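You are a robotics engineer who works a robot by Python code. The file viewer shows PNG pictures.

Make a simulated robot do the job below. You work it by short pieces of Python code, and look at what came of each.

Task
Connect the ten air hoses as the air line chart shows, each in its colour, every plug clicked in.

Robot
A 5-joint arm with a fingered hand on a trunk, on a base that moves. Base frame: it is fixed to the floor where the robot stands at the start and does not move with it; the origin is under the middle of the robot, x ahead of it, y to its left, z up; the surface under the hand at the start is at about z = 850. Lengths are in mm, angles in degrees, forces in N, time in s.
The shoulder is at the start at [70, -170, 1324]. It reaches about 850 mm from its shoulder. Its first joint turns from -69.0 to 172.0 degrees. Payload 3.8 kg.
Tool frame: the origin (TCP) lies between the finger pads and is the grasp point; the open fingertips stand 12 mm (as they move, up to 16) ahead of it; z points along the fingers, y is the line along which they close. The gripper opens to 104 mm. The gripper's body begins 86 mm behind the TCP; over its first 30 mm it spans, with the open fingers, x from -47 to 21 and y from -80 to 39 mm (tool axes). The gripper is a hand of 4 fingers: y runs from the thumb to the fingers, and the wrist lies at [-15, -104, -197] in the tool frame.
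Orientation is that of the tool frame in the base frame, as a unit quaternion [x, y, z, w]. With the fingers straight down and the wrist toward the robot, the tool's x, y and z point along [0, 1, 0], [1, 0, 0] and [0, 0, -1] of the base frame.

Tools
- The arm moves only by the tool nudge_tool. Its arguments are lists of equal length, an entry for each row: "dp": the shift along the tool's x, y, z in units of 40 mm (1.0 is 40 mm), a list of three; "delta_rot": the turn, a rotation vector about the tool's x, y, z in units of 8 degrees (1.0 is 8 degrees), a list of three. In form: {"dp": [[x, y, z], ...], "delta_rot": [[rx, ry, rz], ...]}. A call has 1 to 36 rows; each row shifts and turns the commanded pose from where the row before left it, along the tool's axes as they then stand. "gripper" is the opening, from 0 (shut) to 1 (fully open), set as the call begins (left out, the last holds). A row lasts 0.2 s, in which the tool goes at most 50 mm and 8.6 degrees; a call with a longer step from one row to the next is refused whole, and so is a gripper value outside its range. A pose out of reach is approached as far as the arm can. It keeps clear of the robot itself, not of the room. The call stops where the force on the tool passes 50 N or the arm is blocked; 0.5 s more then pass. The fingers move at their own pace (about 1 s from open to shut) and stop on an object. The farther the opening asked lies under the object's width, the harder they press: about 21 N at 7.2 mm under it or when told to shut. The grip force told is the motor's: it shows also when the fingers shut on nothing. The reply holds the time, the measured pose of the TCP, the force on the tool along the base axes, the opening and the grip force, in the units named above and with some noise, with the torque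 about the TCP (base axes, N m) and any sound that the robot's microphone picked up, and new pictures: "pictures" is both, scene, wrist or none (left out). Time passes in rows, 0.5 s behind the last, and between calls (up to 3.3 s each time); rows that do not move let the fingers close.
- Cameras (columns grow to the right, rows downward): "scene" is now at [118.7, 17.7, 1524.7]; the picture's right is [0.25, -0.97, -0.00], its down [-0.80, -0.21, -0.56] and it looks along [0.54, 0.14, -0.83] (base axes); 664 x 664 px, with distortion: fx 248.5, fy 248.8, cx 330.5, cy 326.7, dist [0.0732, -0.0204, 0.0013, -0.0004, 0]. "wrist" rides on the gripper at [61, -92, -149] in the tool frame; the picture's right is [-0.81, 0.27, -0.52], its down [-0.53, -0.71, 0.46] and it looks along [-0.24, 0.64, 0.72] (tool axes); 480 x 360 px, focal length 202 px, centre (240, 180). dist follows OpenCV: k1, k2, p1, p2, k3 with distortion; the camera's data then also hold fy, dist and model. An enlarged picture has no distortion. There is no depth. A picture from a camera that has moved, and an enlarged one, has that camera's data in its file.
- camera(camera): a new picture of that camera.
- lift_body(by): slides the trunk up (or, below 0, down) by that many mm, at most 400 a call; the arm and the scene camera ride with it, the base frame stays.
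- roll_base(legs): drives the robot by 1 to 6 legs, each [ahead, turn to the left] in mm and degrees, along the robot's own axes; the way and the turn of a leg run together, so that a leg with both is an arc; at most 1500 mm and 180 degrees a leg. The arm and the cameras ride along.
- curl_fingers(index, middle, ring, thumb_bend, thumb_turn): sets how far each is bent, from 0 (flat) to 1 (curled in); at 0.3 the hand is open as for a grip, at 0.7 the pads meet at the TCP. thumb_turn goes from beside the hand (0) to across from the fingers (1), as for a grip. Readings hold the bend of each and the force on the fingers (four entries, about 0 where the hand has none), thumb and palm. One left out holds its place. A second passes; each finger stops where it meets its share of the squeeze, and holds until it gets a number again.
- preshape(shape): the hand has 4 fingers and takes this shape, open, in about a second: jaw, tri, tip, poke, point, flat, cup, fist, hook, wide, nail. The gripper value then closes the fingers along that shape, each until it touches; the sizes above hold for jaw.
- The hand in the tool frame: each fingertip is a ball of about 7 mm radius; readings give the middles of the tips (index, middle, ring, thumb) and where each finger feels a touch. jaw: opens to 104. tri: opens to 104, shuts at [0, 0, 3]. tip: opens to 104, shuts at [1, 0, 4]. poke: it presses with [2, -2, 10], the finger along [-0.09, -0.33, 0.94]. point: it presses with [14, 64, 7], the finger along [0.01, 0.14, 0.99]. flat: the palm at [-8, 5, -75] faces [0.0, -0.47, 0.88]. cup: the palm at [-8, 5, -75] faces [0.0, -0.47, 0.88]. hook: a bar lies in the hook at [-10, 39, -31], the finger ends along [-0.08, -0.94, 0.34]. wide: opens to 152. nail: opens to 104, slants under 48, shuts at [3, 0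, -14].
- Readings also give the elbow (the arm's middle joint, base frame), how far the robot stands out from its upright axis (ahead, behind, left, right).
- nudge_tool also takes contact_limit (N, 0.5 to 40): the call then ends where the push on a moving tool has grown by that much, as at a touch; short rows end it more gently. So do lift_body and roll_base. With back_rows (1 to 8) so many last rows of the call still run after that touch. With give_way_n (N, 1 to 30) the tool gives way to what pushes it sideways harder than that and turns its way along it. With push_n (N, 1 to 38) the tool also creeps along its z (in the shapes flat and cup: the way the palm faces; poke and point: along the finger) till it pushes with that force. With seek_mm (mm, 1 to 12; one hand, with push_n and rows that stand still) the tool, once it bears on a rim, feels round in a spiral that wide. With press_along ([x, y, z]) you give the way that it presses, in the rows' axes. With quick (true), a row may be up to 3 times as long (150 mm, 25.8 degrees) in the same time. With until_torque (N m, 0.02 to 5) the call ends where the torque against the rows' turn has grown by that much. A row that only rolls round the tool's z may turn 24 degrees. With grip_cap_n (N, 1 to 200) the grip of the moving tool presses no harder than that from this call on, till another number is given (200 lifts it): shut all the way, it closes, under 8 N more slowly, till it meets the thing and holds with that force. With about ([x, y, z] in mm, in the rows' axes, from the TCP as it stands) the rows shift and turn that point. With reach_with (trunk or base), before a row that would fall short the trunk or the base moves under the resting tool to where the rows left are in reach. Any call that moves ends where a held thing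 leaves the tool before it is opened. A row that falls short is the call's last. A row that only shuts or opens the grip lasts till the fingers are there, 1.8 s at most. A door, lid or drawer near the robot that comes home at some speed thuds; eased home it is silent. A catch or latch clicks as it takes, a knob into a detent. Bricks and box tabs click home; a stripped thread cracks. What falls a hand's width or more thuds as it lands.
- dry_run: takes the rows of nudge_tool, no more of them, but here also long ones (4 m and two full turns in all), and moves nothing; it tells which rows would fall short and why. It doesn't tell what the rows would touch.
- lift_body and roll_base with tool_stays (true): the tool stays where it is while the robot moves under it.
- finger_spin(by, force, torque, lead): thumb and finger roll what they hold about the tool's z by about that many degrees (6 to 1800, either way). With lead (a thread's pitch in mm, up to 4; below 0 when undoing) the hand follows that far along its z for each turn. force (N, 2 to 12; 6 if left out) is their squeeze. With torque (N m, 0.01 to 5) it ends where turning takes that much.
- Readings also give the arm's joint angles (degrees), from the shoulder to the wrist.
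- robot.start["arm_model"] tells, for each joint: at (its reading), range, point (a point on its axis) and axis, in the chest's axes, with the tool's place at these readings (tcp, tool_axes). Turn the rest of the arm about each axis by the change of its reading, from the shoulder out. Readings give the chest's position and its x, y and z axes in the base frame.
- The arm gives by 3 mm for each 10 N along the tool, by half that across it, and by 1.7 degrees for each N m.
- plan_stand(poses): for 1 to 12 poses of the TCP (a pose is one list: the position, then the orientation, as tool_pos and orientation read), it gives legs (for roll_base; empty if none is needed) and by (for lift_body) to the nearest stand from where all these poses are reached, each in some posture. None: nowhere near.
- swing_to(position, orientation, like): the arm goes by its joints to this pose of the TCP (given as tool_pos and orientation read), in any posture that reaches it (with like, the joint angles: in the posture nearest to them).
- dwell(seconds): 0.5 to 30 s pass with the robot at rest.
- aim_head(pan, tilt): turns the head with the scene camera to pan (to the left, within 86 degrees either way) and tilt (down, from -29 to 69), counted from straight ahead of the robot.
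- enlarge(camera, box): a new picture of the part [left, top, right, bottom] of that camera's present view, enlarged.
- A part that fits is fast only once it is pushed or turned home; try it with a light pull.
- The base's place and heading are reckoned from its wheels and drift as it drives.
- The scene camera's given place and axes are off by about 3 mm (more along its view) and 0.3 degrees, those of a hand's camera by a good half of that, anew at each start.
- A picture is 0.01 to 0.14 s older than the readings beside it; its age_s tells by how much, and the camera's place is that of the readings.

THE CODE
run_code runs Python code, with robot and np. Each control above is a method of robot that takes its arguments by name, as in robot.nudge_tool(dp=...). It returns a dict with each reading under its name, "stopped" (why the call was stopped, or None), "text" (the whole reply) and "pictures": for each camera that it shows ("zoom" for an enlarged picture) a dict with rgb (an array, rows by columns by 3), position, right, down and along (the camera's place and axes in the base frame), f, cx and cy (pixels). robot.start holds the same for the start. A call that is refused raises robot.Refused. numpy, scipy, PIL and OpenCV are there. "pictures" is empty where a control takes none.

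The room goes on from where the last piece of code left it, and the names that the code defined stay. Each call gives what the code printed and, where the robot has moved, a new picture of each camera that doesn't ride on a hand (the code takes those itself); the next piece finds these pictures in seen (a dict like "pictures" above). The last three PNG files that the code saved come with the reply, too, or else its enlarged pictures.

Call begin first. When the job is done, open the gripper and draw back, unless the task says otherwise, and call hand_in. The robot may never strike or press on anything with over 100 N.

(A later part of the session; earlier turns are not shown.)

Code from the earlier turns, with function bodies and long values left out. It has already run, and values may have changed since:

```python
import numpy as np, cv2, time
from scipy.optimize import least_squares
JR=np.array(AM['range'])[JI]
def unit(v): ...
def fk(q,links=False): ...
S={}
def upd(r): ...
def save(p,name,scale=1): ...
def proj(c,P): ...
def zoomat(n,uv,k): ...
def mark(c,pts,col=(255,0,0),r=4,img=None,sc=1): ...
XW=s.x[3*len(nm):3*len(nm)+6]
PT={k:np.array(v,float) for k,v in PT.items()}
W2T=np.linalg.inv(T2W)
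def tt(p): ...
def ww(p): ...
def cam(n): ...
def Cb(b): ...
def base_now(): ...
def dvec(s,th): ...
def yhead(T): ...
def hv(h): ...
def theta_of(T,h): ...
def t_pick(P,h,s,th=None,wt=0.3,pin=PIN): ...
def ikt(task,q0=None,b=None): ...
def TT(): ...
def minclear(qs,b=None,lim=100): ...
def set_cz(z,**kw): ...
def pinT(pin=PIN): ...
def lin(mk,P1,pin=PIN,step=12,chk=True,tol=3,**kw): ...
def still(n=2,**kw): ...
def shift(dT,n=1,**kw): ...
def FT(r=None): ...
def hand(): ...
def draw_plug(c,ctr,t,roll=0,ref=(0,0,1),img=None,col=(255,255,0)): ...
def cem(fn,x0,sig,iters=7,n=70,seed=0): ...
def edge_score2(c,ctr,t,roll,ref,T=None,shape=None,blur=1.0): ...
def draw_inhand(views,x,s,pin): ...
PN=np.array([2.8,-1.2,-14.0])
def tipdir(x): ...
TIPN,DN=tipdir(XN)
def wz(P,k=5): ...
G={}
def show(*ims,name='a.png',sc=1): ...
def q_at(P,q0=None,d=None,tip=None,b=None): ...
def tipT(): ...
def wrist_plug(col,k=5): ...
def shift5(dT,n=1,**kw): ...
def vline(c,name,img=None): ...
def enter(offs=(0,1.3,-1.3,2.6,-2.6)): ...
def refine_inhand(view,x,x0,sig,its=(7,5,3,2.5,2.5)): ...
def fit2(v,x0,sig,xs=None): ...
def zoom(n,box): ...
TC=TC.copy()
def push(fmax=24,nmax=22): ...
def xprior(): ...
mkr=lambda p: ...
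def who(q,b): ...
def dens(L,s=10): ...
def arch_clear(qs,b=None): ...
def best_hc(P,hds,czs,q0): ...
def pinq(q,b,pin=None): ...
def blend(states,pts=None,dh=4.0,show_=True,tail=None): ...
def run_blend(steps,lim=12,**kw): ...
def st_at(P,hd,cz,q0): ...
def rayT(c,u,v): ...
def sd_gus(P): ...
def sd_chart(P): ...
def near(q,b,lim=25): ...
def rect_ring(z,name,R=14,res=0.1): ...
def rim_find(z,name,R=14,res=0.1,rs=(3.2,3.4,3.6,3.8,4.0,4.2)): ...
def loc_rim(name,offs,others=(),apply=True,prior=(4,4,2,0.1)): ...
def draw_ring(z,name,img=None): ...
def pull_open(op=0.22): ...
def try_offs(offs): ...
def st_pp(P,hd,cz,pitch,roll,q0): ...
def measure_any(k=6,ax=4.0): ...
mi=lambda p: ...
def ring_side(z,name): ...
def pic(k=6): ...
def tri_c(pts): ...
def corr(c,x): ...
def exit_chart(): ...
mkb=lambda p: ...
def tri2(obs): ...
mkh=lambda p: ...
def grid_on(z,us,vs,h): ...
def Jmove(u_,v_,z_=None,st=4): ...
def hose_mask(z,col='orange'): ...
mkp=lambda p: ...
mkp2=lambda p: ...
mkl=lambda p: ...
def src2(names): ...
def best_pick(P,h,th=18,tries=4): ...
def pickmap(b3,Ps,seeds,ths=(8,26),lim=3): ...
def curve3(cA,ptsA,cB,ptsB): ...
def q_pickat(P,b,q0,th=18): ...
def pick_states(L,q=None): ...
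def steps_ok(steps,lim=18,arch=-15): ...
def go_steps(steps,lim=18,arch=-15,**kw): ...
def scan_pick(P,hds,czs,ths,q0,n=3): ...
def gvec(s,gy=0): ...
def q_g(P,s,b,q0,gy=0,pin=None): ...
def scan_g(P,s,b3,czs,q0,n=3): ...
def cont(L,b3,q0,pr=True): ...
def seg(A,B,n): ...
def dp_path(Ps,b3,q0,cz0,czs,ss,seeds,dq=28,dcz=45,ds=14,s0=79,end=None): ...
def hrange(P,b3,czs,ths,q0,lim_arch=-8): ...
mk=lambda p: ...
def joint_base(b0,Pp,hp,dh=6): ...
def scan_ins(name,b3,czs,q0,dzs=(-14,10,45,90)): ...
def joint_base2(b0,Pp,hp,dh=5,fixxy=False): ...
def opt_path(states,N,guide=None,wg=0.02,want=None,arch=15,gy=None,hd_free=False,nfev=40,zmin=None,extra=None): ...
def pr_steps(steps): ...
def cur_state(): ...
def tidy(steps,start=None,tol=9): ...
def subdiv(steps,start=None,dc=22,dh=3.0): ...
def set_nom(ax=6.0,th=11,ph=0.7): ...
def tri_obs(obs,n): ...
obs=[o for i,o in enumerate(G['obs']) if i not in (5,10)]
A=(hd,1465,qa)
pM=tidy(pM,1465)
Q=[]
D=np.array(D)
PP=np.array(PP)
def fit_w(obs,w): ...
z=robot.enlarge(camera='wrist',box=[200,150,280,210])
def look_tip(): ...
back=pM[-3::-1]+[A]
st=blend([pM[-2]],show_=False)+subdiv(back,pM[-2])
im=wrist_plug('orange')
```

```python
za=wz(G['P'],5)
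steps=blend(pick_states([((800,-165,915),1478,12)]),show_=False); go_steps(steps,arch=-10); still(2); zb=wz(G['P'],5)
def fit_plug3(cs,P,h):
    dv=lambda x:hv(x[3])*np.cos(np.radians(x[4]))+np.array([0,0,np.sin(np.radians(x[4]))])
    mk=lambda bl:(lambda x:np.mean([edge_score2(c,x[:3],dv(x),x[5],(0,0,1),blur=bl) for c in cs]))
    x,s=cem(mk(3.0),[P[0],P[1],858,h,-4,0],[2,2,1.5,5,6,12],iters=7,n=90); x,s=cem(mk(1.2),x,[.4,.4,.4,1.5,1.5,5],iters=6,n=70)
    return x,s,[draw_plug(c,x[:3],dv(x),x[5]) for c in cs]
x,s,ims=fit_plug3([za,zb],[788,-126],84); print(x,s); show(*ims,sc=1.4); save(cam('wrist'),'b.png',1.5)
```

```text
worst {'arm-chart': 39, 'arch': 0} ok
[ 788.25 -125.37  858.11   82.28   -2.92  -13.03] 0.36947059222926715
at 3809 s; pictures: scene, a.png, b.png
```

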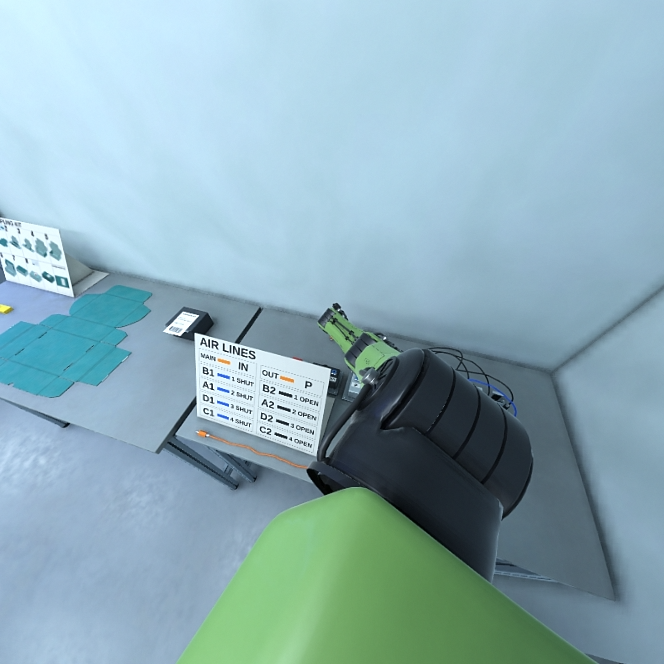

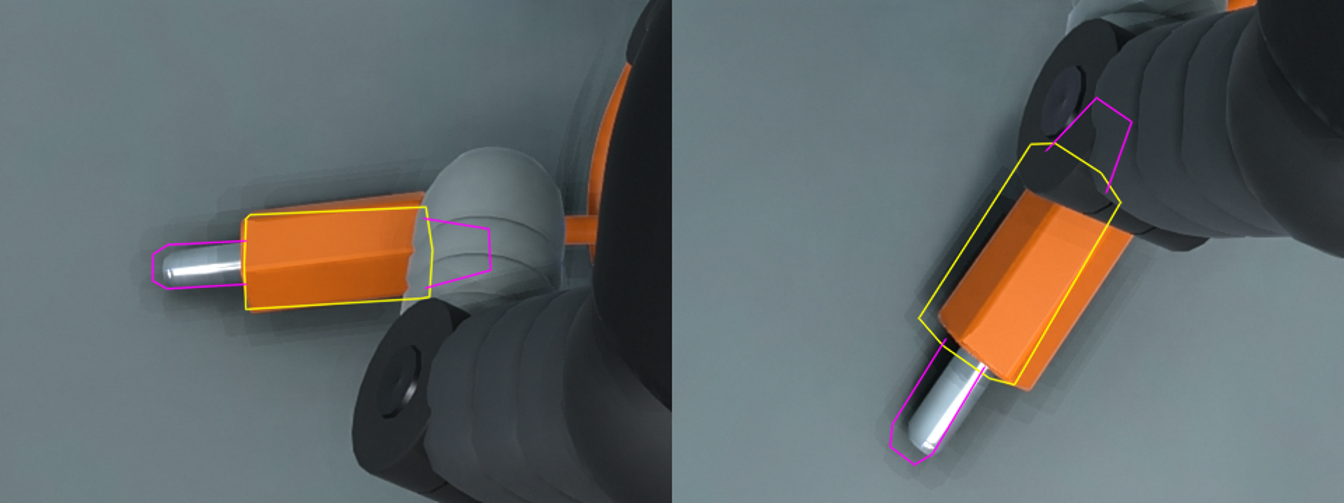

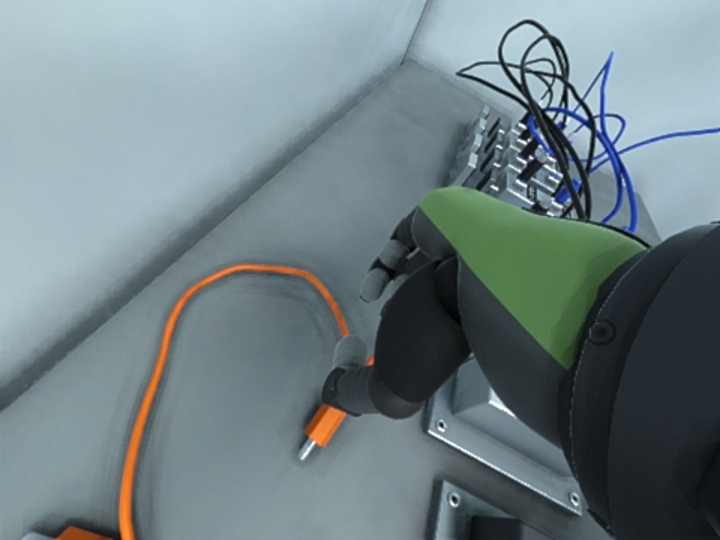

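```python
def fit_plug3(cs,P,h,tilts=(-5,-12,-20)):
    dv=lambda x:hv(x[3])*np.cos(np.radians(x[4]))+np.array([0,0,np.sin(np.radians(x[4]))])
    mk=lambda bl:(lambda x:np.mean([edge_score2(c,x[:3],dv(x),x[5],(0,0,1),blur=bl) for c in cs])); out=[]
    for t in tilts:
        x,s=cem(mk(3.0),[P[0],P[1],856.5-t*.3,h,t,0],[2,2,1.5,4,4,10],iters=8,n=90); x,s=cem(mk(1.2),x,[.4,.4,.4,1.5,1.5,5],iters=6,n=70); out.append((s,x))
    s,x=max(out,key=lambda o:o[0])
    return x,s,[draw_plug(c,x[:3],dv(x),x[5]) for c in cs]
x,s,ims=fit_plug3([za,zb],[785,-126],80); print(x,s); show(*ims,sc=1.4)
```

```text
[ 786.62 -124.34  865.65   79.58  -20.73    1.16] 0.43932913138428553
at 3809 s; pictures: a.png
```

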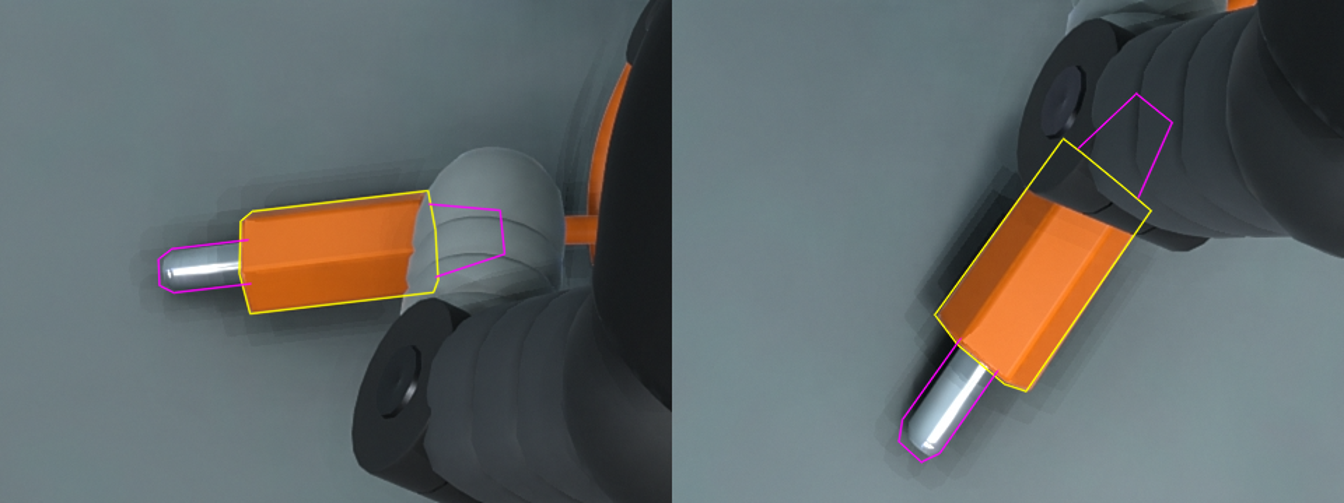

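```python
Cp=x[:3].copy(); hP=x[3]; tl=np.radians(x[4]); dP=hv(hP)*np.cos(tl)+[0,0,np.sin(tl)]; nP=-hv(hP)*np.sin(tl)+[0,0,np.cos(tl)]
Pg=Cp-6*dP+3.9*nP; print(Pg)
for th in (-7,0):
  for cz in range(1340,1481,20):
    bb=base_now(); bb[3]=cz; q,e,h,t=q_pickat(Pg,bb,[1,37,59,-56,74],th=th); print(th,cz,q.round(0),round(h),minclear([q],bb,lim=50),round(arch_clear([q],bb)))
```

```text
[ 785.86 -128.5   871.42]
-7 1340 [  21.   39.   55. -104.   85.] 47 {'hand-table': 12, 'hand-blocks': 48, 'arm-chart': 22} 40
-7 1360 [  21.   38.   52. -100.   89.] 46 {'hand-table': 12, 'hand-blocks': 48, 'arm-chart': 17} 44
-7 1380 [ 43.  37.  13. -90. 122.] 5 {'hand-table': 12, 'hand-blocks': 43, 'arm-chart': 25} 38
-7 1400 [ 34.  35.  24. -89. 117.] 15 {'hand-table': 12, 'hand-blocks': 44, 'arm-chart': 18} 40
-7 1420 [  8.  37.  60. -79.  91.] 61 {'hand-table': 12, 'hand-blocks': 41, 'arm-chart': 29} 44
-7 1440 [  2.  38.  63. -65.  79.] 80 {'hand-table': 12, 'hand-blocks': 30, 'arm-chart': 39} 51
-7 1460 [ -0.  37.  60. -54.  71.] 92 {'hand-table': 12, 'hand-blocks': 26, 'arm-chart': 48} 49
-7 1480 [  0.  36.  55. -44.  64.] 100 {'hand-table': 12, 'hand-blocks': 24} 44
0 1340 [  21.   39.   55. -104.   86.] 47 {'hand-table': 12, 'hand-blocks': 48, 'arm-chart': 22} 40
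0 1360 [  21.   38.   53. -100.   89.] 46 {'hand-table': 12, 'hand-blocks': 48, 'arm-chart': 17} 44
0 1380 [ 45.  36.   9. -88. 136.] -7 {'hand-table': 12, 'hand-blocks': 35, 'arm-chart': 31} 37
0 1400 [ 38.  35.  17. -87. 132.] 2 {'hand-table': 12, 'hand-blocks': 38, 'arm-chart': 25} 37
0 1420 [ 26.  34.  35. -87. 122.] 18 {'hand-table': 12, 'hand-blocks': 40, 'arm-chart': 8} 41
0 1440 [  3.  37.  61. -69.  95.] 64 {'hand-table': 12, 'hand-blocks': 38, 'arm-chart': 34} 40
0 1460 [  0.  37.  60. -57.  86.] 79 {'hand-table': 12, 'hand-blocks': 31, 'arm-chart': 46} 44
0 1480 [ -0.  36.  55. -46.  78.] 88 {'hand-table': 12, 'hand-blocks': 27} 42
at 3809 s; pictures: none, as the robot has not moved
```

```python
def solve_cz(Pg,h,th,q0,cz0):
    b=base_now()
    def f(x):
        T=Cb(np.r_[b[:3],x[0]])@fk(x[1:]); return np.r_[T[:3,:3]@PN+T[:3,3]-Pg,57*(T[:3,1]-hv(h-90)),0.5*(theta_of(T,h)-th)]
    s=least_squares(f,np.r_[cz0,q0],bounds=(np.r_[1130,JR[:,0]],np.r_[1478,JR[:,1]]),x_scale=np.r_[8,np.ones(5)]); return s.x[0],s.x[1:],np.linalg.norm(s.fun)
czp,qp,e=solve_cz(Pg,hP,-5,[1,37,61,-61,82],1450); print(czp,qp,e)
b=base_now(); qv,e=ikt(lambda T:np.r_[T[:3,:3]@PN+T[:3,3]-(Pg+[0,0,55]),.3*57*(T[:3,:3]-(Cb(np.r_[b[:3],czp])@fk(qp))[:3,:3]).ravel()],qp); print(qv,e)
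st=blend([(b[2],b[3],qv),(b[2],b[3],qp)]); go_steps(st,contact_limit=3); still(2,gripper=0.25); print(pinT(PN)-Pg,yhead(TT())+90)
zc=wz(Cp,5); x2,s2,ims=fit_plug3([za,zb,zc],Cp,hP,tilts=(-21,)); print(x2,s2); show(ims[2],cam('wrist'),sc=1.4)
```

```text
1446.7202279548737 [  1.39  37.28  61.69 -62.87  80.99] 2.347670185664105e-13
[ -1.16  39.25  68.97 -68.54  82.54] 0.845067056567115
73 1476 [ 12.  36.  51. -83. 121.] P [ 796. -152.  919.] d [ 0.9  0.5 -0.1] mid [ 796. -152.  919.] {'arm-chart': 41} 15 | {'arm-chart': 41} 15 
73 1476 [  3.  38.  63. -76. 102.] P [ 791. -140.  923.] d [ 0.6  0.8 -0.2] mid [ 791. -140.  923.] {'arm-chart': 41} 27 | {'arm-chart': 44} 27 
73 1476 [ -1.  39.  69. -69.  83.] P [ 786. -128.  927.] d [ 0.2  0.9 -0.3] mid [ 786. -128.  927.] {'arm-chart': 43} 50 | {'arm-chart': 43} 50 
73 1476 [  1.  37.  62. -63.  81.] P [ 786. -129.  900.] d [ 0.2  0.9 -0.3] mid [ 786. -129.  900.] {'hand-table': 41, 'arm-chart': 41} 50 | {'hand-table': 41, 'arm-chart': 41} 50 
worst {'hand-table': 41, 'arm-chart': 41, 'arch': 15} ok
[ 0.22  0.07 28.25] 79.70101328536522
[ 786.44 -124.75  862.83   77.61  -22.01  -11.1 ] 0.4078100889724754
at 3816 s; pictures: scene, a.png
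```

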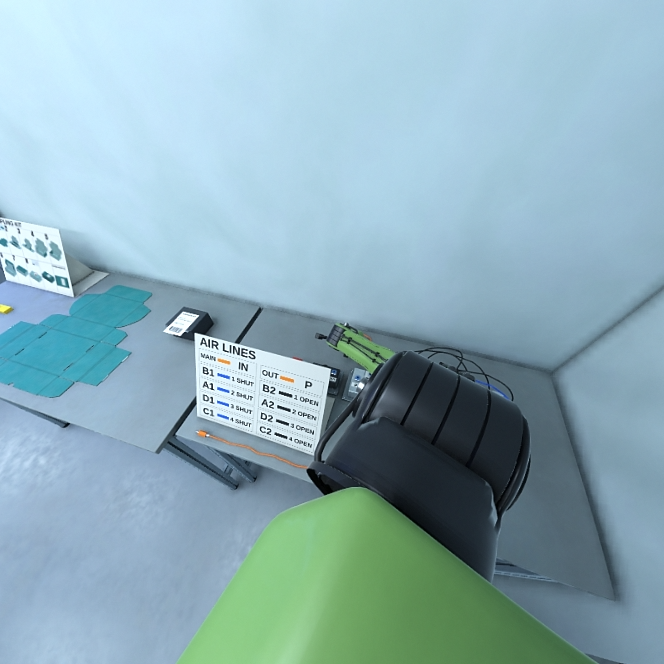

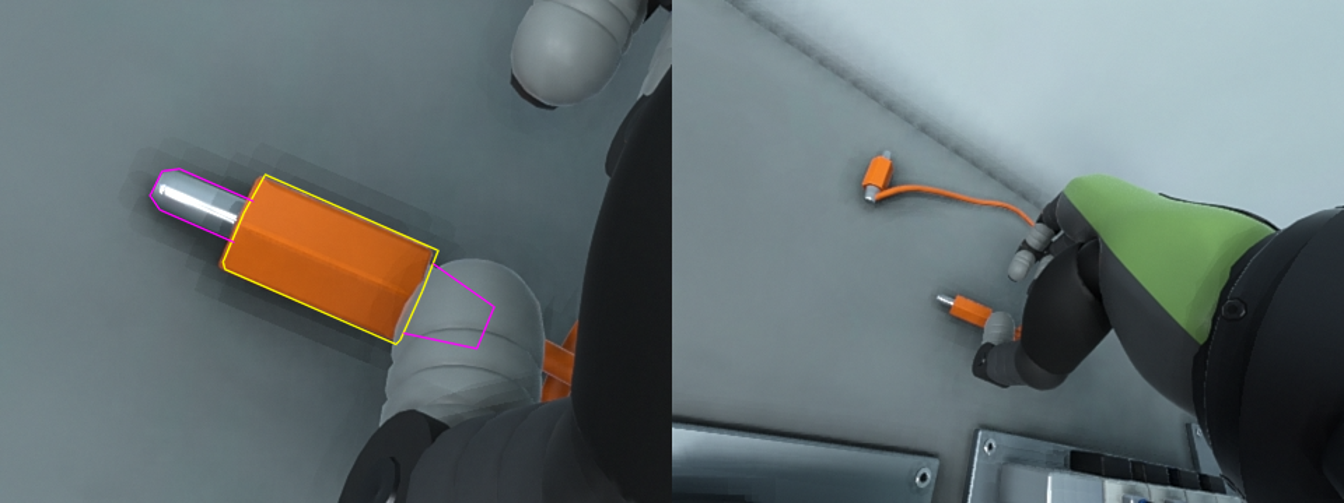

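```python
set_cz(S['C'][2,3]-(pinT(PN)[2]-869.0),contact_limit=3); still(2); print(pinT(PN),FT(),S['r']['stopped'])
z=wz(pinT(PN+dvec(1,10)*10+[0,0,3]),6); v=(z,TT())
xx,ss=max([fit2(v,[6,0,n,14,0,0],(2,1.5,1.5,4,3,8)) for n in (2.5,4,5.5)],key=lambda o:o[1]); print(xx,ss); show(draw_inhand([v],xx,1,PN)[0],sc=1.5)
```

```text
[ 786.08 -128.34  868.88] [ 0.1   0.33 -0.39] None
[ 7.17 -0.38  5.02 20.04  3.26  5.21] 0.5806477644108378
at 3819 s; pictures: scene, a.png
```

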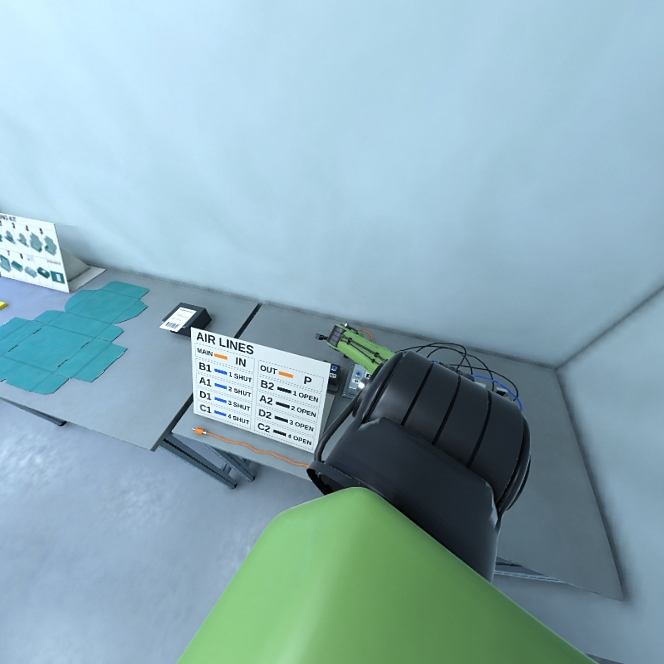

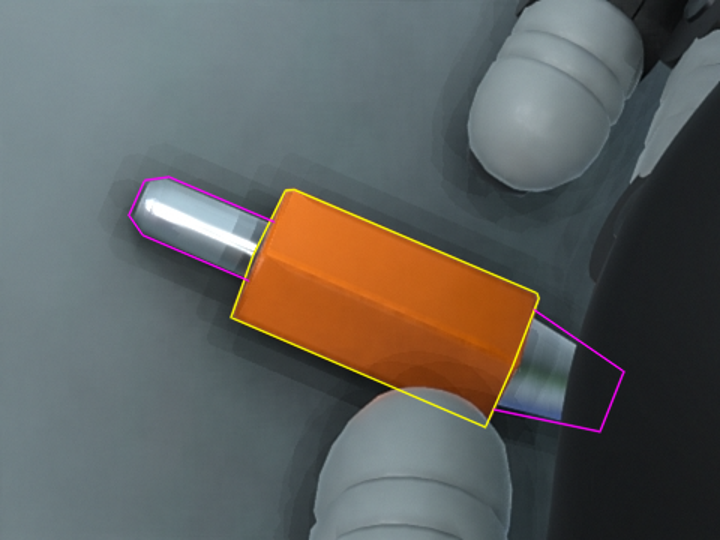

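```python
shift(TT()[:3,:3]@np.array([1.4,0,1.5])); still(2)
still(10,gripper=0.0,grip_cap_n=8); hand()
set_cz(S['C'][2,3]+14); 
for i in range(2): still(5,gripper=0.0,grip_cap_n=10)
hand(); print(S['r'].get('touch')); im=measure_any(ax=5.5); show(im,sc=1.5)
```

```text
w 6.8 ff 7.6 fF [7.9, 0.0, 0.1, 0.0, 7.3, 0.0] tips [3.7, 8.3, -13.0] [3.3, -13.9, -15.5]
w 6.2 ff 9.9 fF [8.9, 0.0, 0.0, 0.0, 8.5, 0.0] tips [3.7, 8.3, -13.0] [3.3, -13.9, -15.5]
[[1.1, 3.9, -8.1], None, None, [3.0, -9.2, -8.1]]
inhand [ 5.22 -0.33  4.21 16.36  5.01  0.26] score 0.55 [0.54, 0.53, 0.52, 0.55] cage True
at 3827 s; pictures: scene, a.png
```

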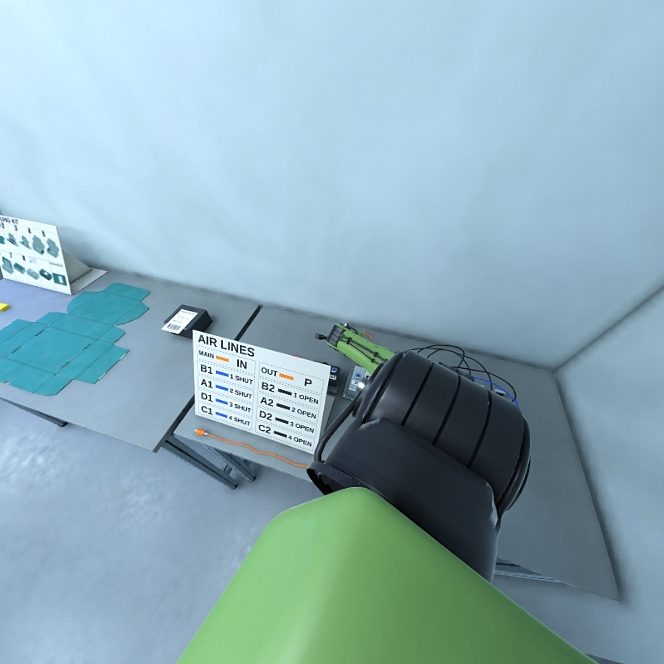

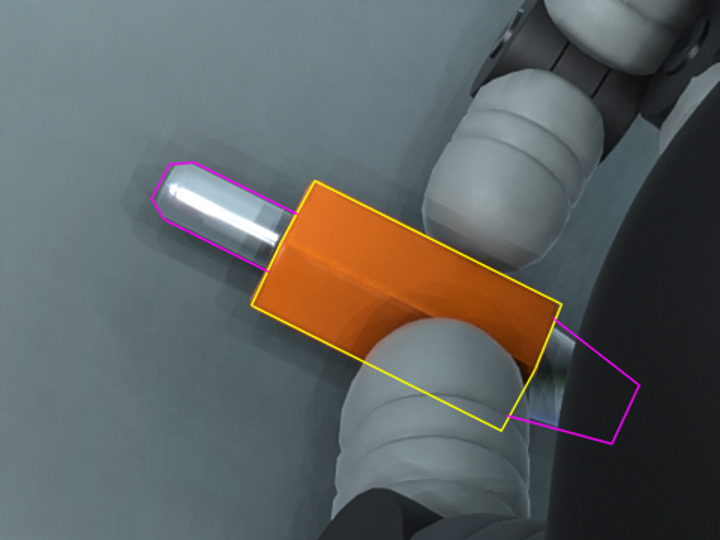

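```python
b=base_now(); q1,e,h,t=q_pickat(np.array([795,-115,965.]),np.r_[b[:3],1474],S['q'],th=0)
st=blend([(b[2],1474,q1),pM[1]],show_=False)+subdiv(pM[2:10],pM[1]); go_steps(st,lim=18,arch=0); hand(); im=measure_any(ax=5.2)
c=cam('scene'); z1=zoomat('scene',proj(c,ww(pinT(PN)+[20,0,-40])),4.5); save(z1,'a.png'); show(im,cam('wrist'),name='b.png',sc=1.4)
```

```text
worst {'hand-table': 34, 'arm-chart': 31} ok
w 5.8 ff 10.2 fF [10.5, 0.1, 0.0, 0.1, 10.2, 0.0] tips [3.7, 8.3, -13.0] [2.0, -15.0, -14.8]
inhand [ 5.03 -0.11  3.13 11.73  2.01  3.53] score 0.50 [0.5, 0.49, 0.24, 0.49] cage True
at 3849 s; pictures: scene, a.png, b.png
```

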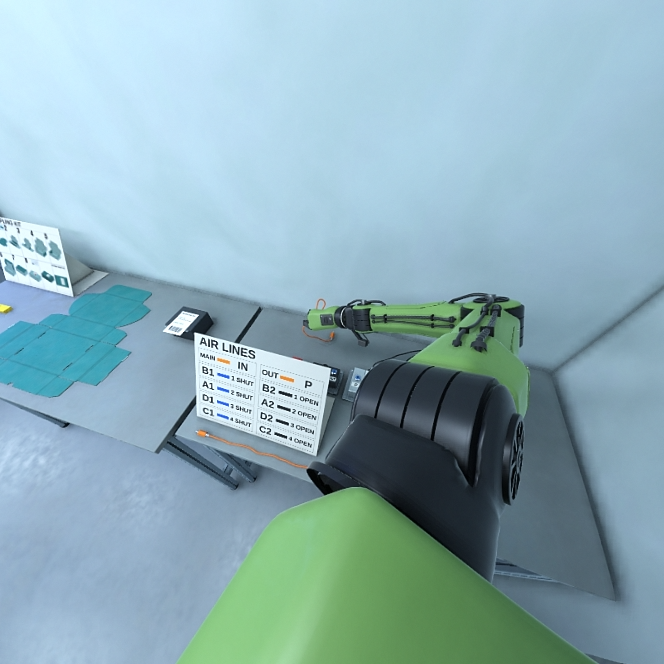

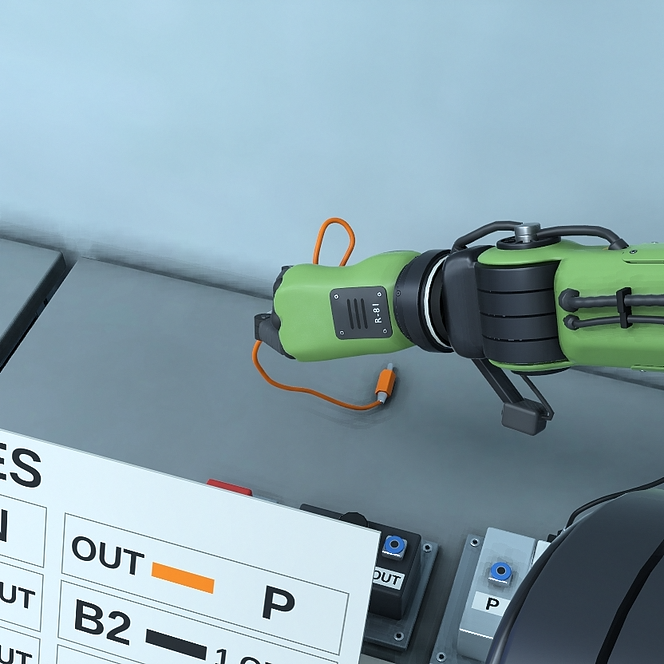

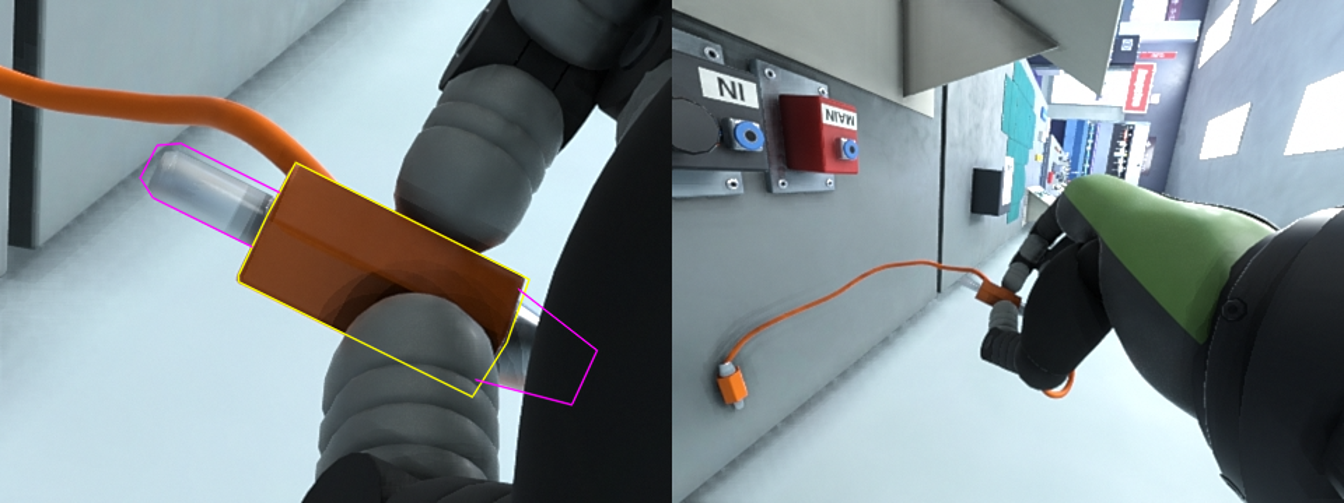

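```python
st=subdiv(pM[10:],pM[9]); go_steps(st,lim=15,arch=0); hand(); print(S['r'].get('touch'))
G['port']='MAIN'; xs=[]
im=measure_any(ax=5.0); xs.append(G['x']); G['dfix']=tipdir(np.array([5,-.3,3.7,11.5,1.0,0]))[1]
lin(mi,PT['MAIN']+[0,0,35],pin=G['tip'],step=10); still(2); im2=measure_any(ax=5.0); xs.append(G['x'])
qf=q_at(PT['MAIN']-[0,0,14])[0]; print('final clear',minclear([qf],lim=40),'yh %.0f'%yhead(Cb(base_now())@fk(qf)),near(qf,base_now(),14))
show(im2,cam('wrist'),name='b.png',sc=1.4)
```

```text
worst {'arm-chart': 18, 'hand-chart': 30, 'arch': 23} ok
w 5.8 ff 9.5 fF [10.8, 0.0, 0.1, 0.0, 10.2, 0.1] tips [4.1, 9.9, -12.5] [1.6, -13.4, -14.9]
[[3.0, 4.1, -9.1], None, None, [3.8, -9.1, -9.2]]
inhand [ 5.35 -0.3   4.11 10.36  1.77 -5.92] score 0.49 [0.49, 0.47, 0.36, 0.48] cage True
inhand [ 5.77 -0.16  3.91 17.99  6.07  7.21] score 0.57 [0.43, 0.49, 0.29, 0.57] cage True
final clear {'hand-blocks': 10, 'arm-chart': 3, 'hand-chart': 15} yh 123 ['c:arm11 [554, -161, 1027] 3', 'c:arm12 [567, -125, 1013] 9', 'b:[3, 14, -13] [649, 59, 927] 10', 'b:[3, -14, -13] [664, 36, 930] 11']
at 3859 s; pictures: scene, b.png
```

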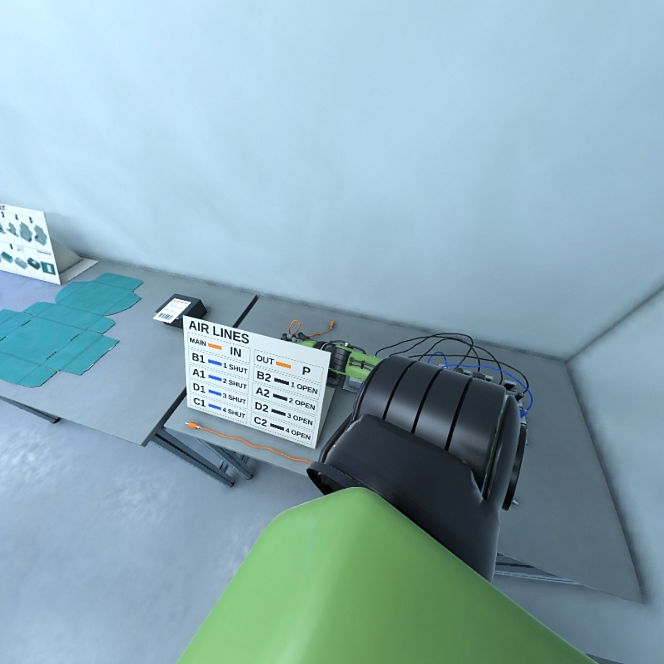

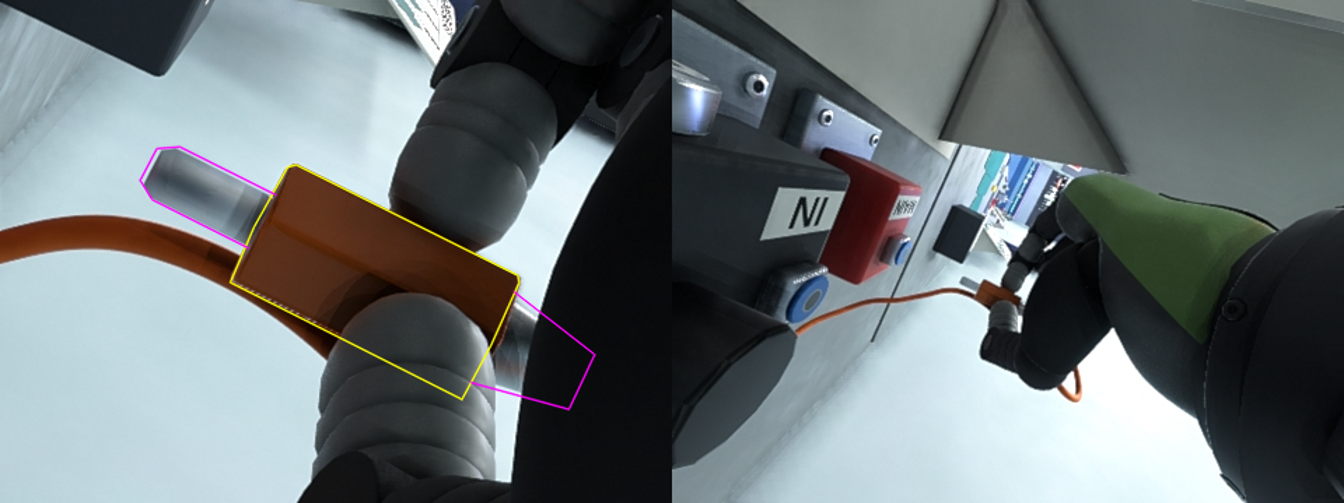

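```python
v=G['v']; z=v[0]
def crop_big(im,uv,r=75,k=5,gain=1.8):
    u,w=int(uv[0]),int(uv[1]); a=im[max(0,w-r):w+r,max(0,u-r):u+r]; return cv2.resize(np.clip(a.astype(np.float32)*gain,0,255).astype(np.uint8),None,fx=k,fy=k,interpolation=cv2.INTER_CUBIC)
uv=proj(z,ww(v[1][:3]@np.r_[PN+DN*18+[0,0,3.7],1]))
res=[]
for th,ph in ((6,-1.5),(9,0.5),(12,2.3),(15,4),(18,6)):
    xx,ss=refine_inhand(v,np.array([5.5,-.25,3.9,th,ph,0]),np.array([5.5,-.25,3.9,th,ph,0]),(0.6,.2,0.5,0.05,1.5,6.0),its=(3,2.5)); print(xx.round(2),round(ss,3)); res.append(xx)
save(crop_big(z['rgb'],uv),'a.png'); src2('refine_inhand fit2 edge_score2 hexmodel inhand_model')
```

```text
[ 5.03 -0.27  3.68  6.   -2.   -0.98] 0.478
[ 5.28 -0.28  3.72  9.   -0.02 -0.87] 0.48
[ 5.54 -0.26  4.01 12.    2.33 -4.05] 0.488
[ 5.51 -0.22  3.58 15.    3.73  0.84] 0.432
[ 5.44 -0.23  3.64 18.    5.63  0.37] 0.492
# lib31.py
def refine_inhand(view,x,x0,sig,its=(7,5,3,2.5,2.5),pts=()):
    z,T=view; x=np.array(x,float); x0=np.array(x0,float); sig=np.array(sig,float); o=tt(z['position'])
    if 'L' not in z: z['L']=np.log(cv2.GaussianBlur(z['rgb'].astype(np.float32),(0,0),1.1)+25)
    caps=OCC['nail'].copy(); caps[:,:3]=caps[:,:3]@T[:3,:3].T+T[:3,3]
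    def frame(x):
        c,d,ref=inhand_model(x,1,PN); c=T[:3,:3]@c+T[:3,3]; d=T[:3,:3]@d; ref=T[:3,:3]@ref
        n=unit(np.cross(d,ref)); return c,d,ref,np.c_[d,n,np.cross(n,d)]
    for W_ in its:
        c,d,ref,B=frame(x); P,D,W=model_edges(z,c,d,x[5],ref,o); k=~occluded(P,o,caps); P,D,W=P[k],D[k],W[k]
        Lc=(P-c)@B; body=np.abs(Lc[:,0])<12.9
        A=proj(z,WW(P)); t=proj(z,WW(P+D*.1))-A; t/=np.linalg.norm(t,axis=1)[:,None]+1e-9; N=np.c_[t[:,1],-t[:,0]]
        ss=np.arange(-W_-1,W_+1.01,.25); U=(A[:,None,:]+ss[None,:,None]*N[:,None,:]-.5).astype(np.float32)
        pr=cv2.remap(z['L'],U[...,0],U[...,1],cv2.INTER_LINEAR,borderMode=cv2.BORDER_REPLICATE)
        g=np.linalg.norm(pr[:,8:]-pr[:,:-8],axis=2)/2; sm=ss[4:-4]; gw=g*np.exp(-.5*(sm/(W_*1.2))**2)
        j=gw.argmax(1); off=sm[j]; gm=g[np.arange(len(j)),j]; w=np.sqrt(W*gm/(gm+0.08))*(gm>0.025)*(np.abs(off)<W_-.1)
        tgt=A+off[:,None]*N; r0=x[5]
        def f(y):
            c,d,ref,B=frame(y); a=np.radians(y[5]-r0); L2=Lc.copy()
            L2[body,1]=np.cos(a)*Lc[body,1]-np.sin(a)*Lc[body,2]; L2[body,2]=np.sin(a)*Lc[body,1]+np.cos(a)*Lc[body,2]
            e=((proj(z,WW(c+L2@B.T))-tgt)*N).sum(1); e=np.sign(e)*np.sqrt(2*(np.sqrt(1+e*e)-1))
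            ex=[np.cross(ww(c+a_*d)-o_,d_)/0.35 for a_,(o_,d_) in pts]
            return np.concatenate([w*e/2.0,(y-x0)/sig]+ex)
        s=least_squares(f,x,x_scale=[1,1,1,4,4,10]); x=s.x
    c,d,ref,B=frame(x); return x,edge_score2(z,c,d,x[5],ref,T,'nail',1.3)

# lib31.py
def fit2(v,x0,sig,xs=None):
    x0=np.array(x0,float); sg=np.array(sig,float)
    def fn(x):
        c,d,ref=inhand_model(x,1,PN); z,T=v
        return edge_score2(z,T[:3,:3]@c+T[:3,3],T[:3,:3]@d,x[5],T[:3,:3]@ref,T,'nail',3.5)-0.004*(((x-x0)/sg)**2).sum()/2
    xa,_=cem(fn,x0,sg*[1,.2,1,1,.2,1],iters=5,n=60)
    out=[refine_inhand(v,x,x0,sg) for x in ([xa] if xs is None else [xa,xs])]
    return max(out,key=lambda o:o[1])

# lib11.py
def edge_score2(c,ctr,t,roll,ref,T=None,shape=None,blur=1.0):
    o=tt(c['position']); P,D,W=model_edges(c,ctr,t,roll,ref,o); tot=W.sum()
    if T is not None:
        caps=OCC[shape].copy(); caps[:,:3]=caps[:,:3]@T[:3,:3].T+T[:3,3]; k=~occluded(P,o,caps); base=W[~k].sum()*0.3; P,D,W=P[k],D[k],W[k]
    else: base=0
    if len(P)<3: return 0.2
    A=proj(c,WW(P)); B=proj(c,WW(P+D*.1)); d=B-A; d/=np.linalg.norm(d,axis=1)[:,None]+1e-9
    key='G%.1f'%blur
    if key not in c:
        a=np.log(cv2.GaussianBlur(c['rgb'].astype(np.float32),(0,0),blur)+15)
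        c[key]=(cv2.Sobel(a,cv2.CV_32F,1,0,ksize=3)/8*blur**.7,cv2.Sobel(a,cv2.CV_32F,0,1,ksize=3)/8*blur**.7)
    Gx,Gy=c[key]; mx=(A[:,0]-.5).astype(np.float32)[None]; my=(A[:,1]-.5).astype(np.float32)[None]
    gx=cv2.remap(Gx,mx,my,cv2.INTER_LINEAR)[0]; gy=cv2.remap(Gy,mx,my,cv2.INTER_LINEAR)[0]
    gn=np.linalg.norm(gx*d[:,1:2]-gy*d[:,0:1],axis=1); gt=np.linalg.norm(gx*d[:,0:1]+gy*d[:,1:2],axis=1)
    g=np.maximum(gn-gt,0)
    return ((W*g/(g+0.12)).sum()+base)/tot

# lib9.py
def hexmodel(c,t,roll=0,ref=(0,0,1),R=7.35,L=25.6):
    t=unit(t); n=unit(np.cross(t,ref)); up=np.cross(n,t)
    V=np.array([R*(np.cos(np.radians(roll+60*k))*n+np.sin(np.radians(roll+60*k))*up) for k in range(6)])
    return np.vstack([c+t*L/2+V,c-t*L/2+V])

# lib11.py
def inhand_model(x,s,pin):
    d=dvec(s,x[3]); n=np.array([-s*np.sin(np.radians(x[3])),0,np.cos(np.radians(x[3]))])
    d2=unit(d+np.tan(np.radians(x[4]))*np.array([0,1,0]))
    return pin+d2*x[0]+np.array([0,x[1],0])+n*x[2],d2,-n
at 3859 s; pictures: a.png
```

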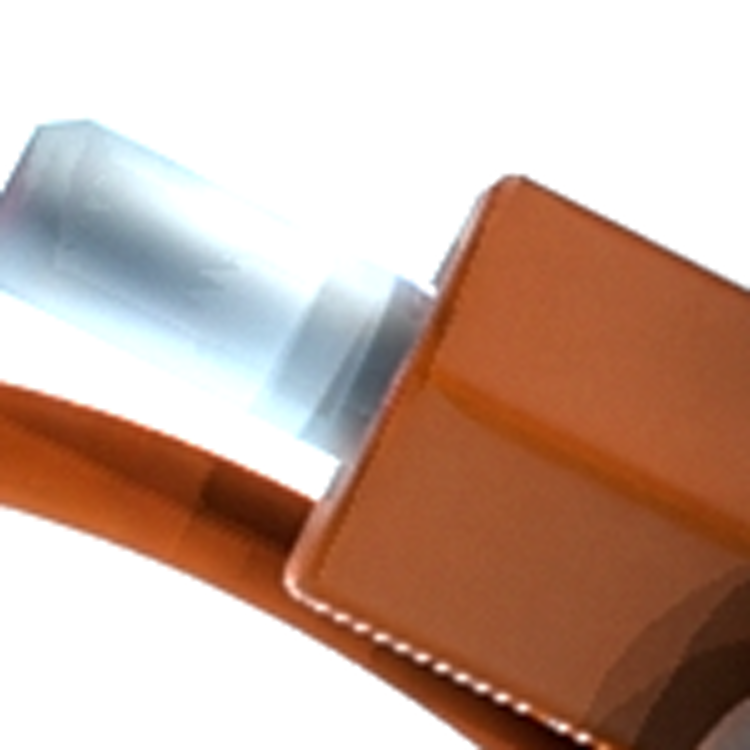

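```python
def measure_cage(ax=5.4,th=10.5,sth=0.3):
    z=wz(pinT(PN+dvec(1,10)*10+[0,0,3]),6); v=(z,TT()); out=[]
    for ph in (1.2,-3,5):
        x0=np.array([ax,-.27,3.8,th,ph,0]); out.append(refine_inhand(v,x0,x0,(1.5,.2,0.5,sth,4,5.0),its=(7,5,3,2.5)))
    x,s=max(out,key=lambda o:o[1]); G['x']=G['xf']=x; G['tip'],G['d']=tipdir(x); G['v']=v; print('inhand',x,round(s,2)); return draw_inhand([v],x,1,PN)[0]
im=measure_cage(); G['dfix']=G['d']
qf=q_at(PT['MAIN']-[0,0,14])[0]; print('final clear',minclear([qf],lim=40),'yh %.0f'%yhead(Cb(base_now())@fk(qf)),near(qf,base_now(),14))
lin(mi,PT['MAIN']+[0,0,7],pin=G['tip'],step=7,contact_limit=2.5); still(2); print(S['r']['stopped'],FT(),minclear([S['q']],lim=40))
es,ed,dz,sd,w,okr,s=look_tip(); print('side %.1f depth %.1f z %.1f ring %s sc %.2f'%(es,ed,dz,okr,s),G['x'],TT()[:3,:3]@G['d']); hand()
show(G['img'],cam('wrist'),sc=1.4)
```

```text
inhand [ 5.39 -0.29  3.9  10.47  1.18 -4.04] 0.49
final clear {'hand-table': 30, 'arm-blocks': 38, 'hand-blocks': 8, 'arm-chart': 31, 'hand-chart': 19} yh 128 ['b:[63, -98, -157] [597, -124, 897] 8', 'b:[3, -14, -13] [665, 37, 928] 10', 'b:[3, 14, -13] [648, 59, 928] 11']
None [-0.21 -0.15 -0.11] {'hand-blocks': 9, 'arm-chart': 30, 'hand-chart': 30}
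side -2.4 depth 0.4 z 6.3 ring True sc 0.56 [ 5.32 -0.27  3.85 10.24  1.3  -3.16] [-0.01 -0.01 -1.  ]
w 5.9 ff 10.3 fF [10.7, 0.1, 0.0, 0.0, 10.3, 0.0] tips [4.1, 9.9, -12.5] [1.6, -13.4, -14.9]
at 3861 s; pictures: scene, a.png
```

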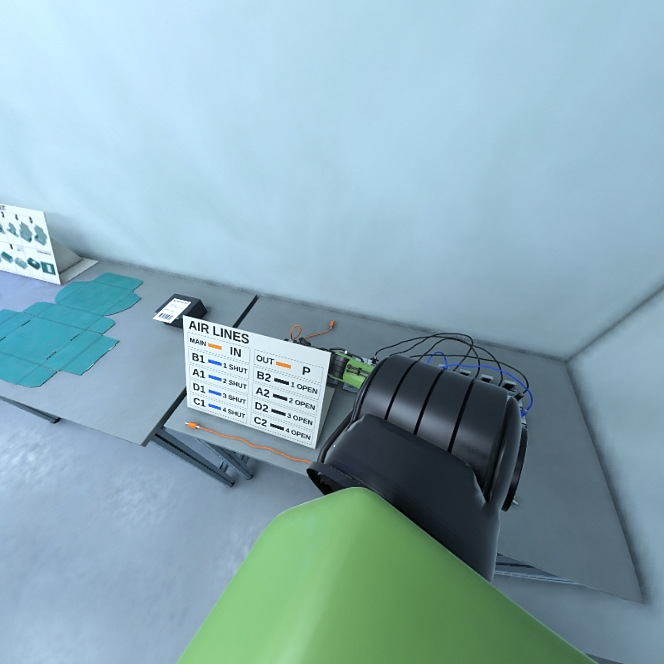

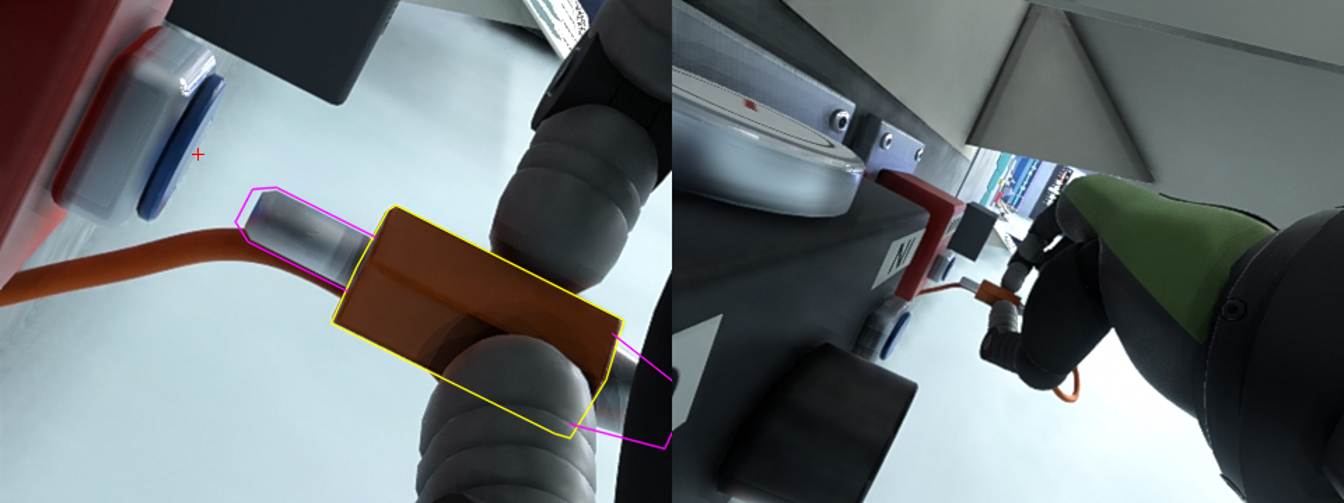

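```python
ok=enter(offs=(0,1.3,-1.3)); print(ok); hand(); print(S['r'].get('touch'),minclear([S['q']],lim=30))
es,ed,dz,sd,w,okr,s=look_tip(); print(G['x'],s)
show(G['img'],vline(G['z'],'MAIN'),sc=1.4)
```

```text
side -2.4 depth 0.4 z 6.3 ring True sc 0.56 n 3.8 th 10 tilt 0.5
  side -0.2 depth -0.4 z 2.2 ring True sc 0.56 n 3.8 th 10 tilt 0.3
probe 0 depth -5.4 [ 0.88 -0.92  2.95]
True
w 5.9 ff 10.1 fF [10.9, 0.0, 0.0, 0.1, 12.0, 0.1] tips [4.1, 9.9, -12.5] [2.1, -14.0, -14.7]
[[1.5, 3.6, -9.9], None, None, [5.1, -8.9, -8.8]] {'hand-blocks': 8, 'arm-chart': 29, 'hand-chart': 21}
[ 5.25 -0.3   3.92 11.08  1.06 -3.45] 0.466394612940711
at 3866 s; pictures: scene, a.png
```

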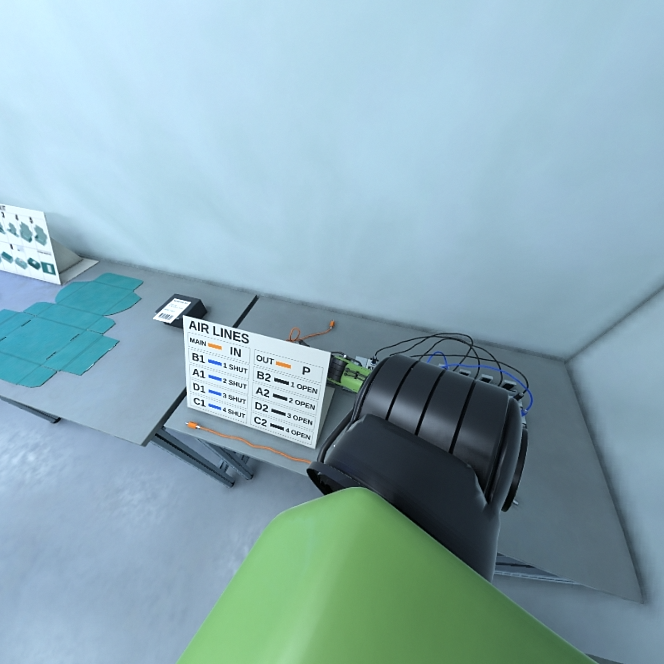

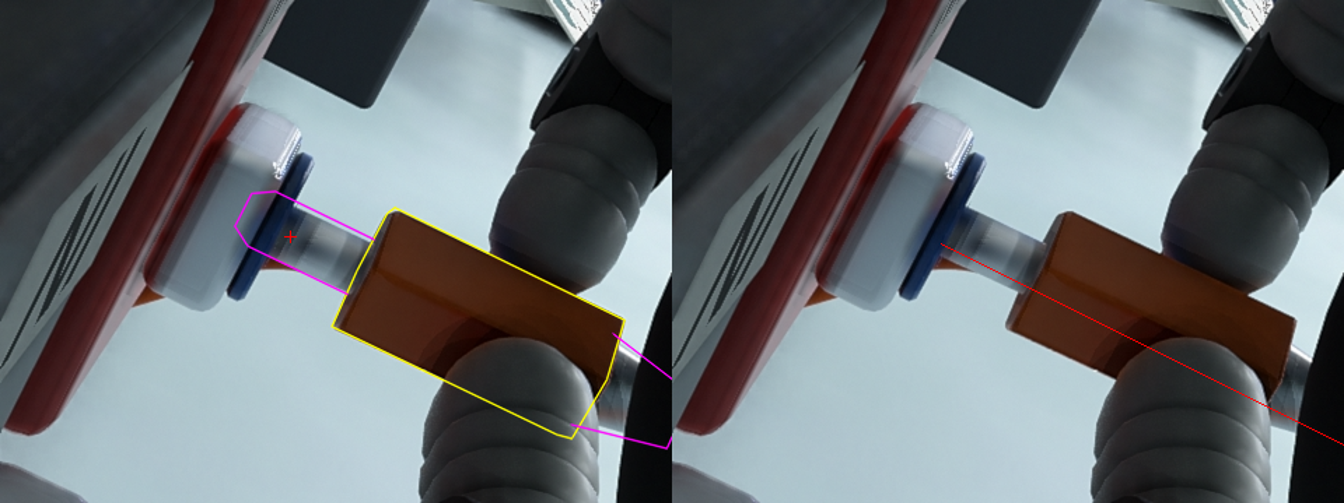

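```python
shift5([0.3,-0.6,0]); still(2); print(FT())
ok=push(fmax=17.5,nmax=12); print(ok); z=wz(PT['MAIN']+[0,0,14],5); show(vline(z,'MAIN'),sc=1.4); print(minclear([S['q']],lim=30))
```

```text
[ 0.78 -1.02  2.78]
['heard: snap']
-6.9:3(-0,-1) -7.2:5(0,-1) -10.3:8(1,-1) -10.4:10(1,-1) -10.9:11(-0,-1) -11.9:13(1,-1) -14.6:10(-0,-1) grip 5.3 21.2 [[2.1, 5.0, -9.0], None, None, [1.2, -8.8, -9.1]]
True
{'hand-table': 27, 'hand-blocks': 7, 'arm-chart': 30, 'hand-chart': 17}
at 3874 s; pictures: scene, a.png
```

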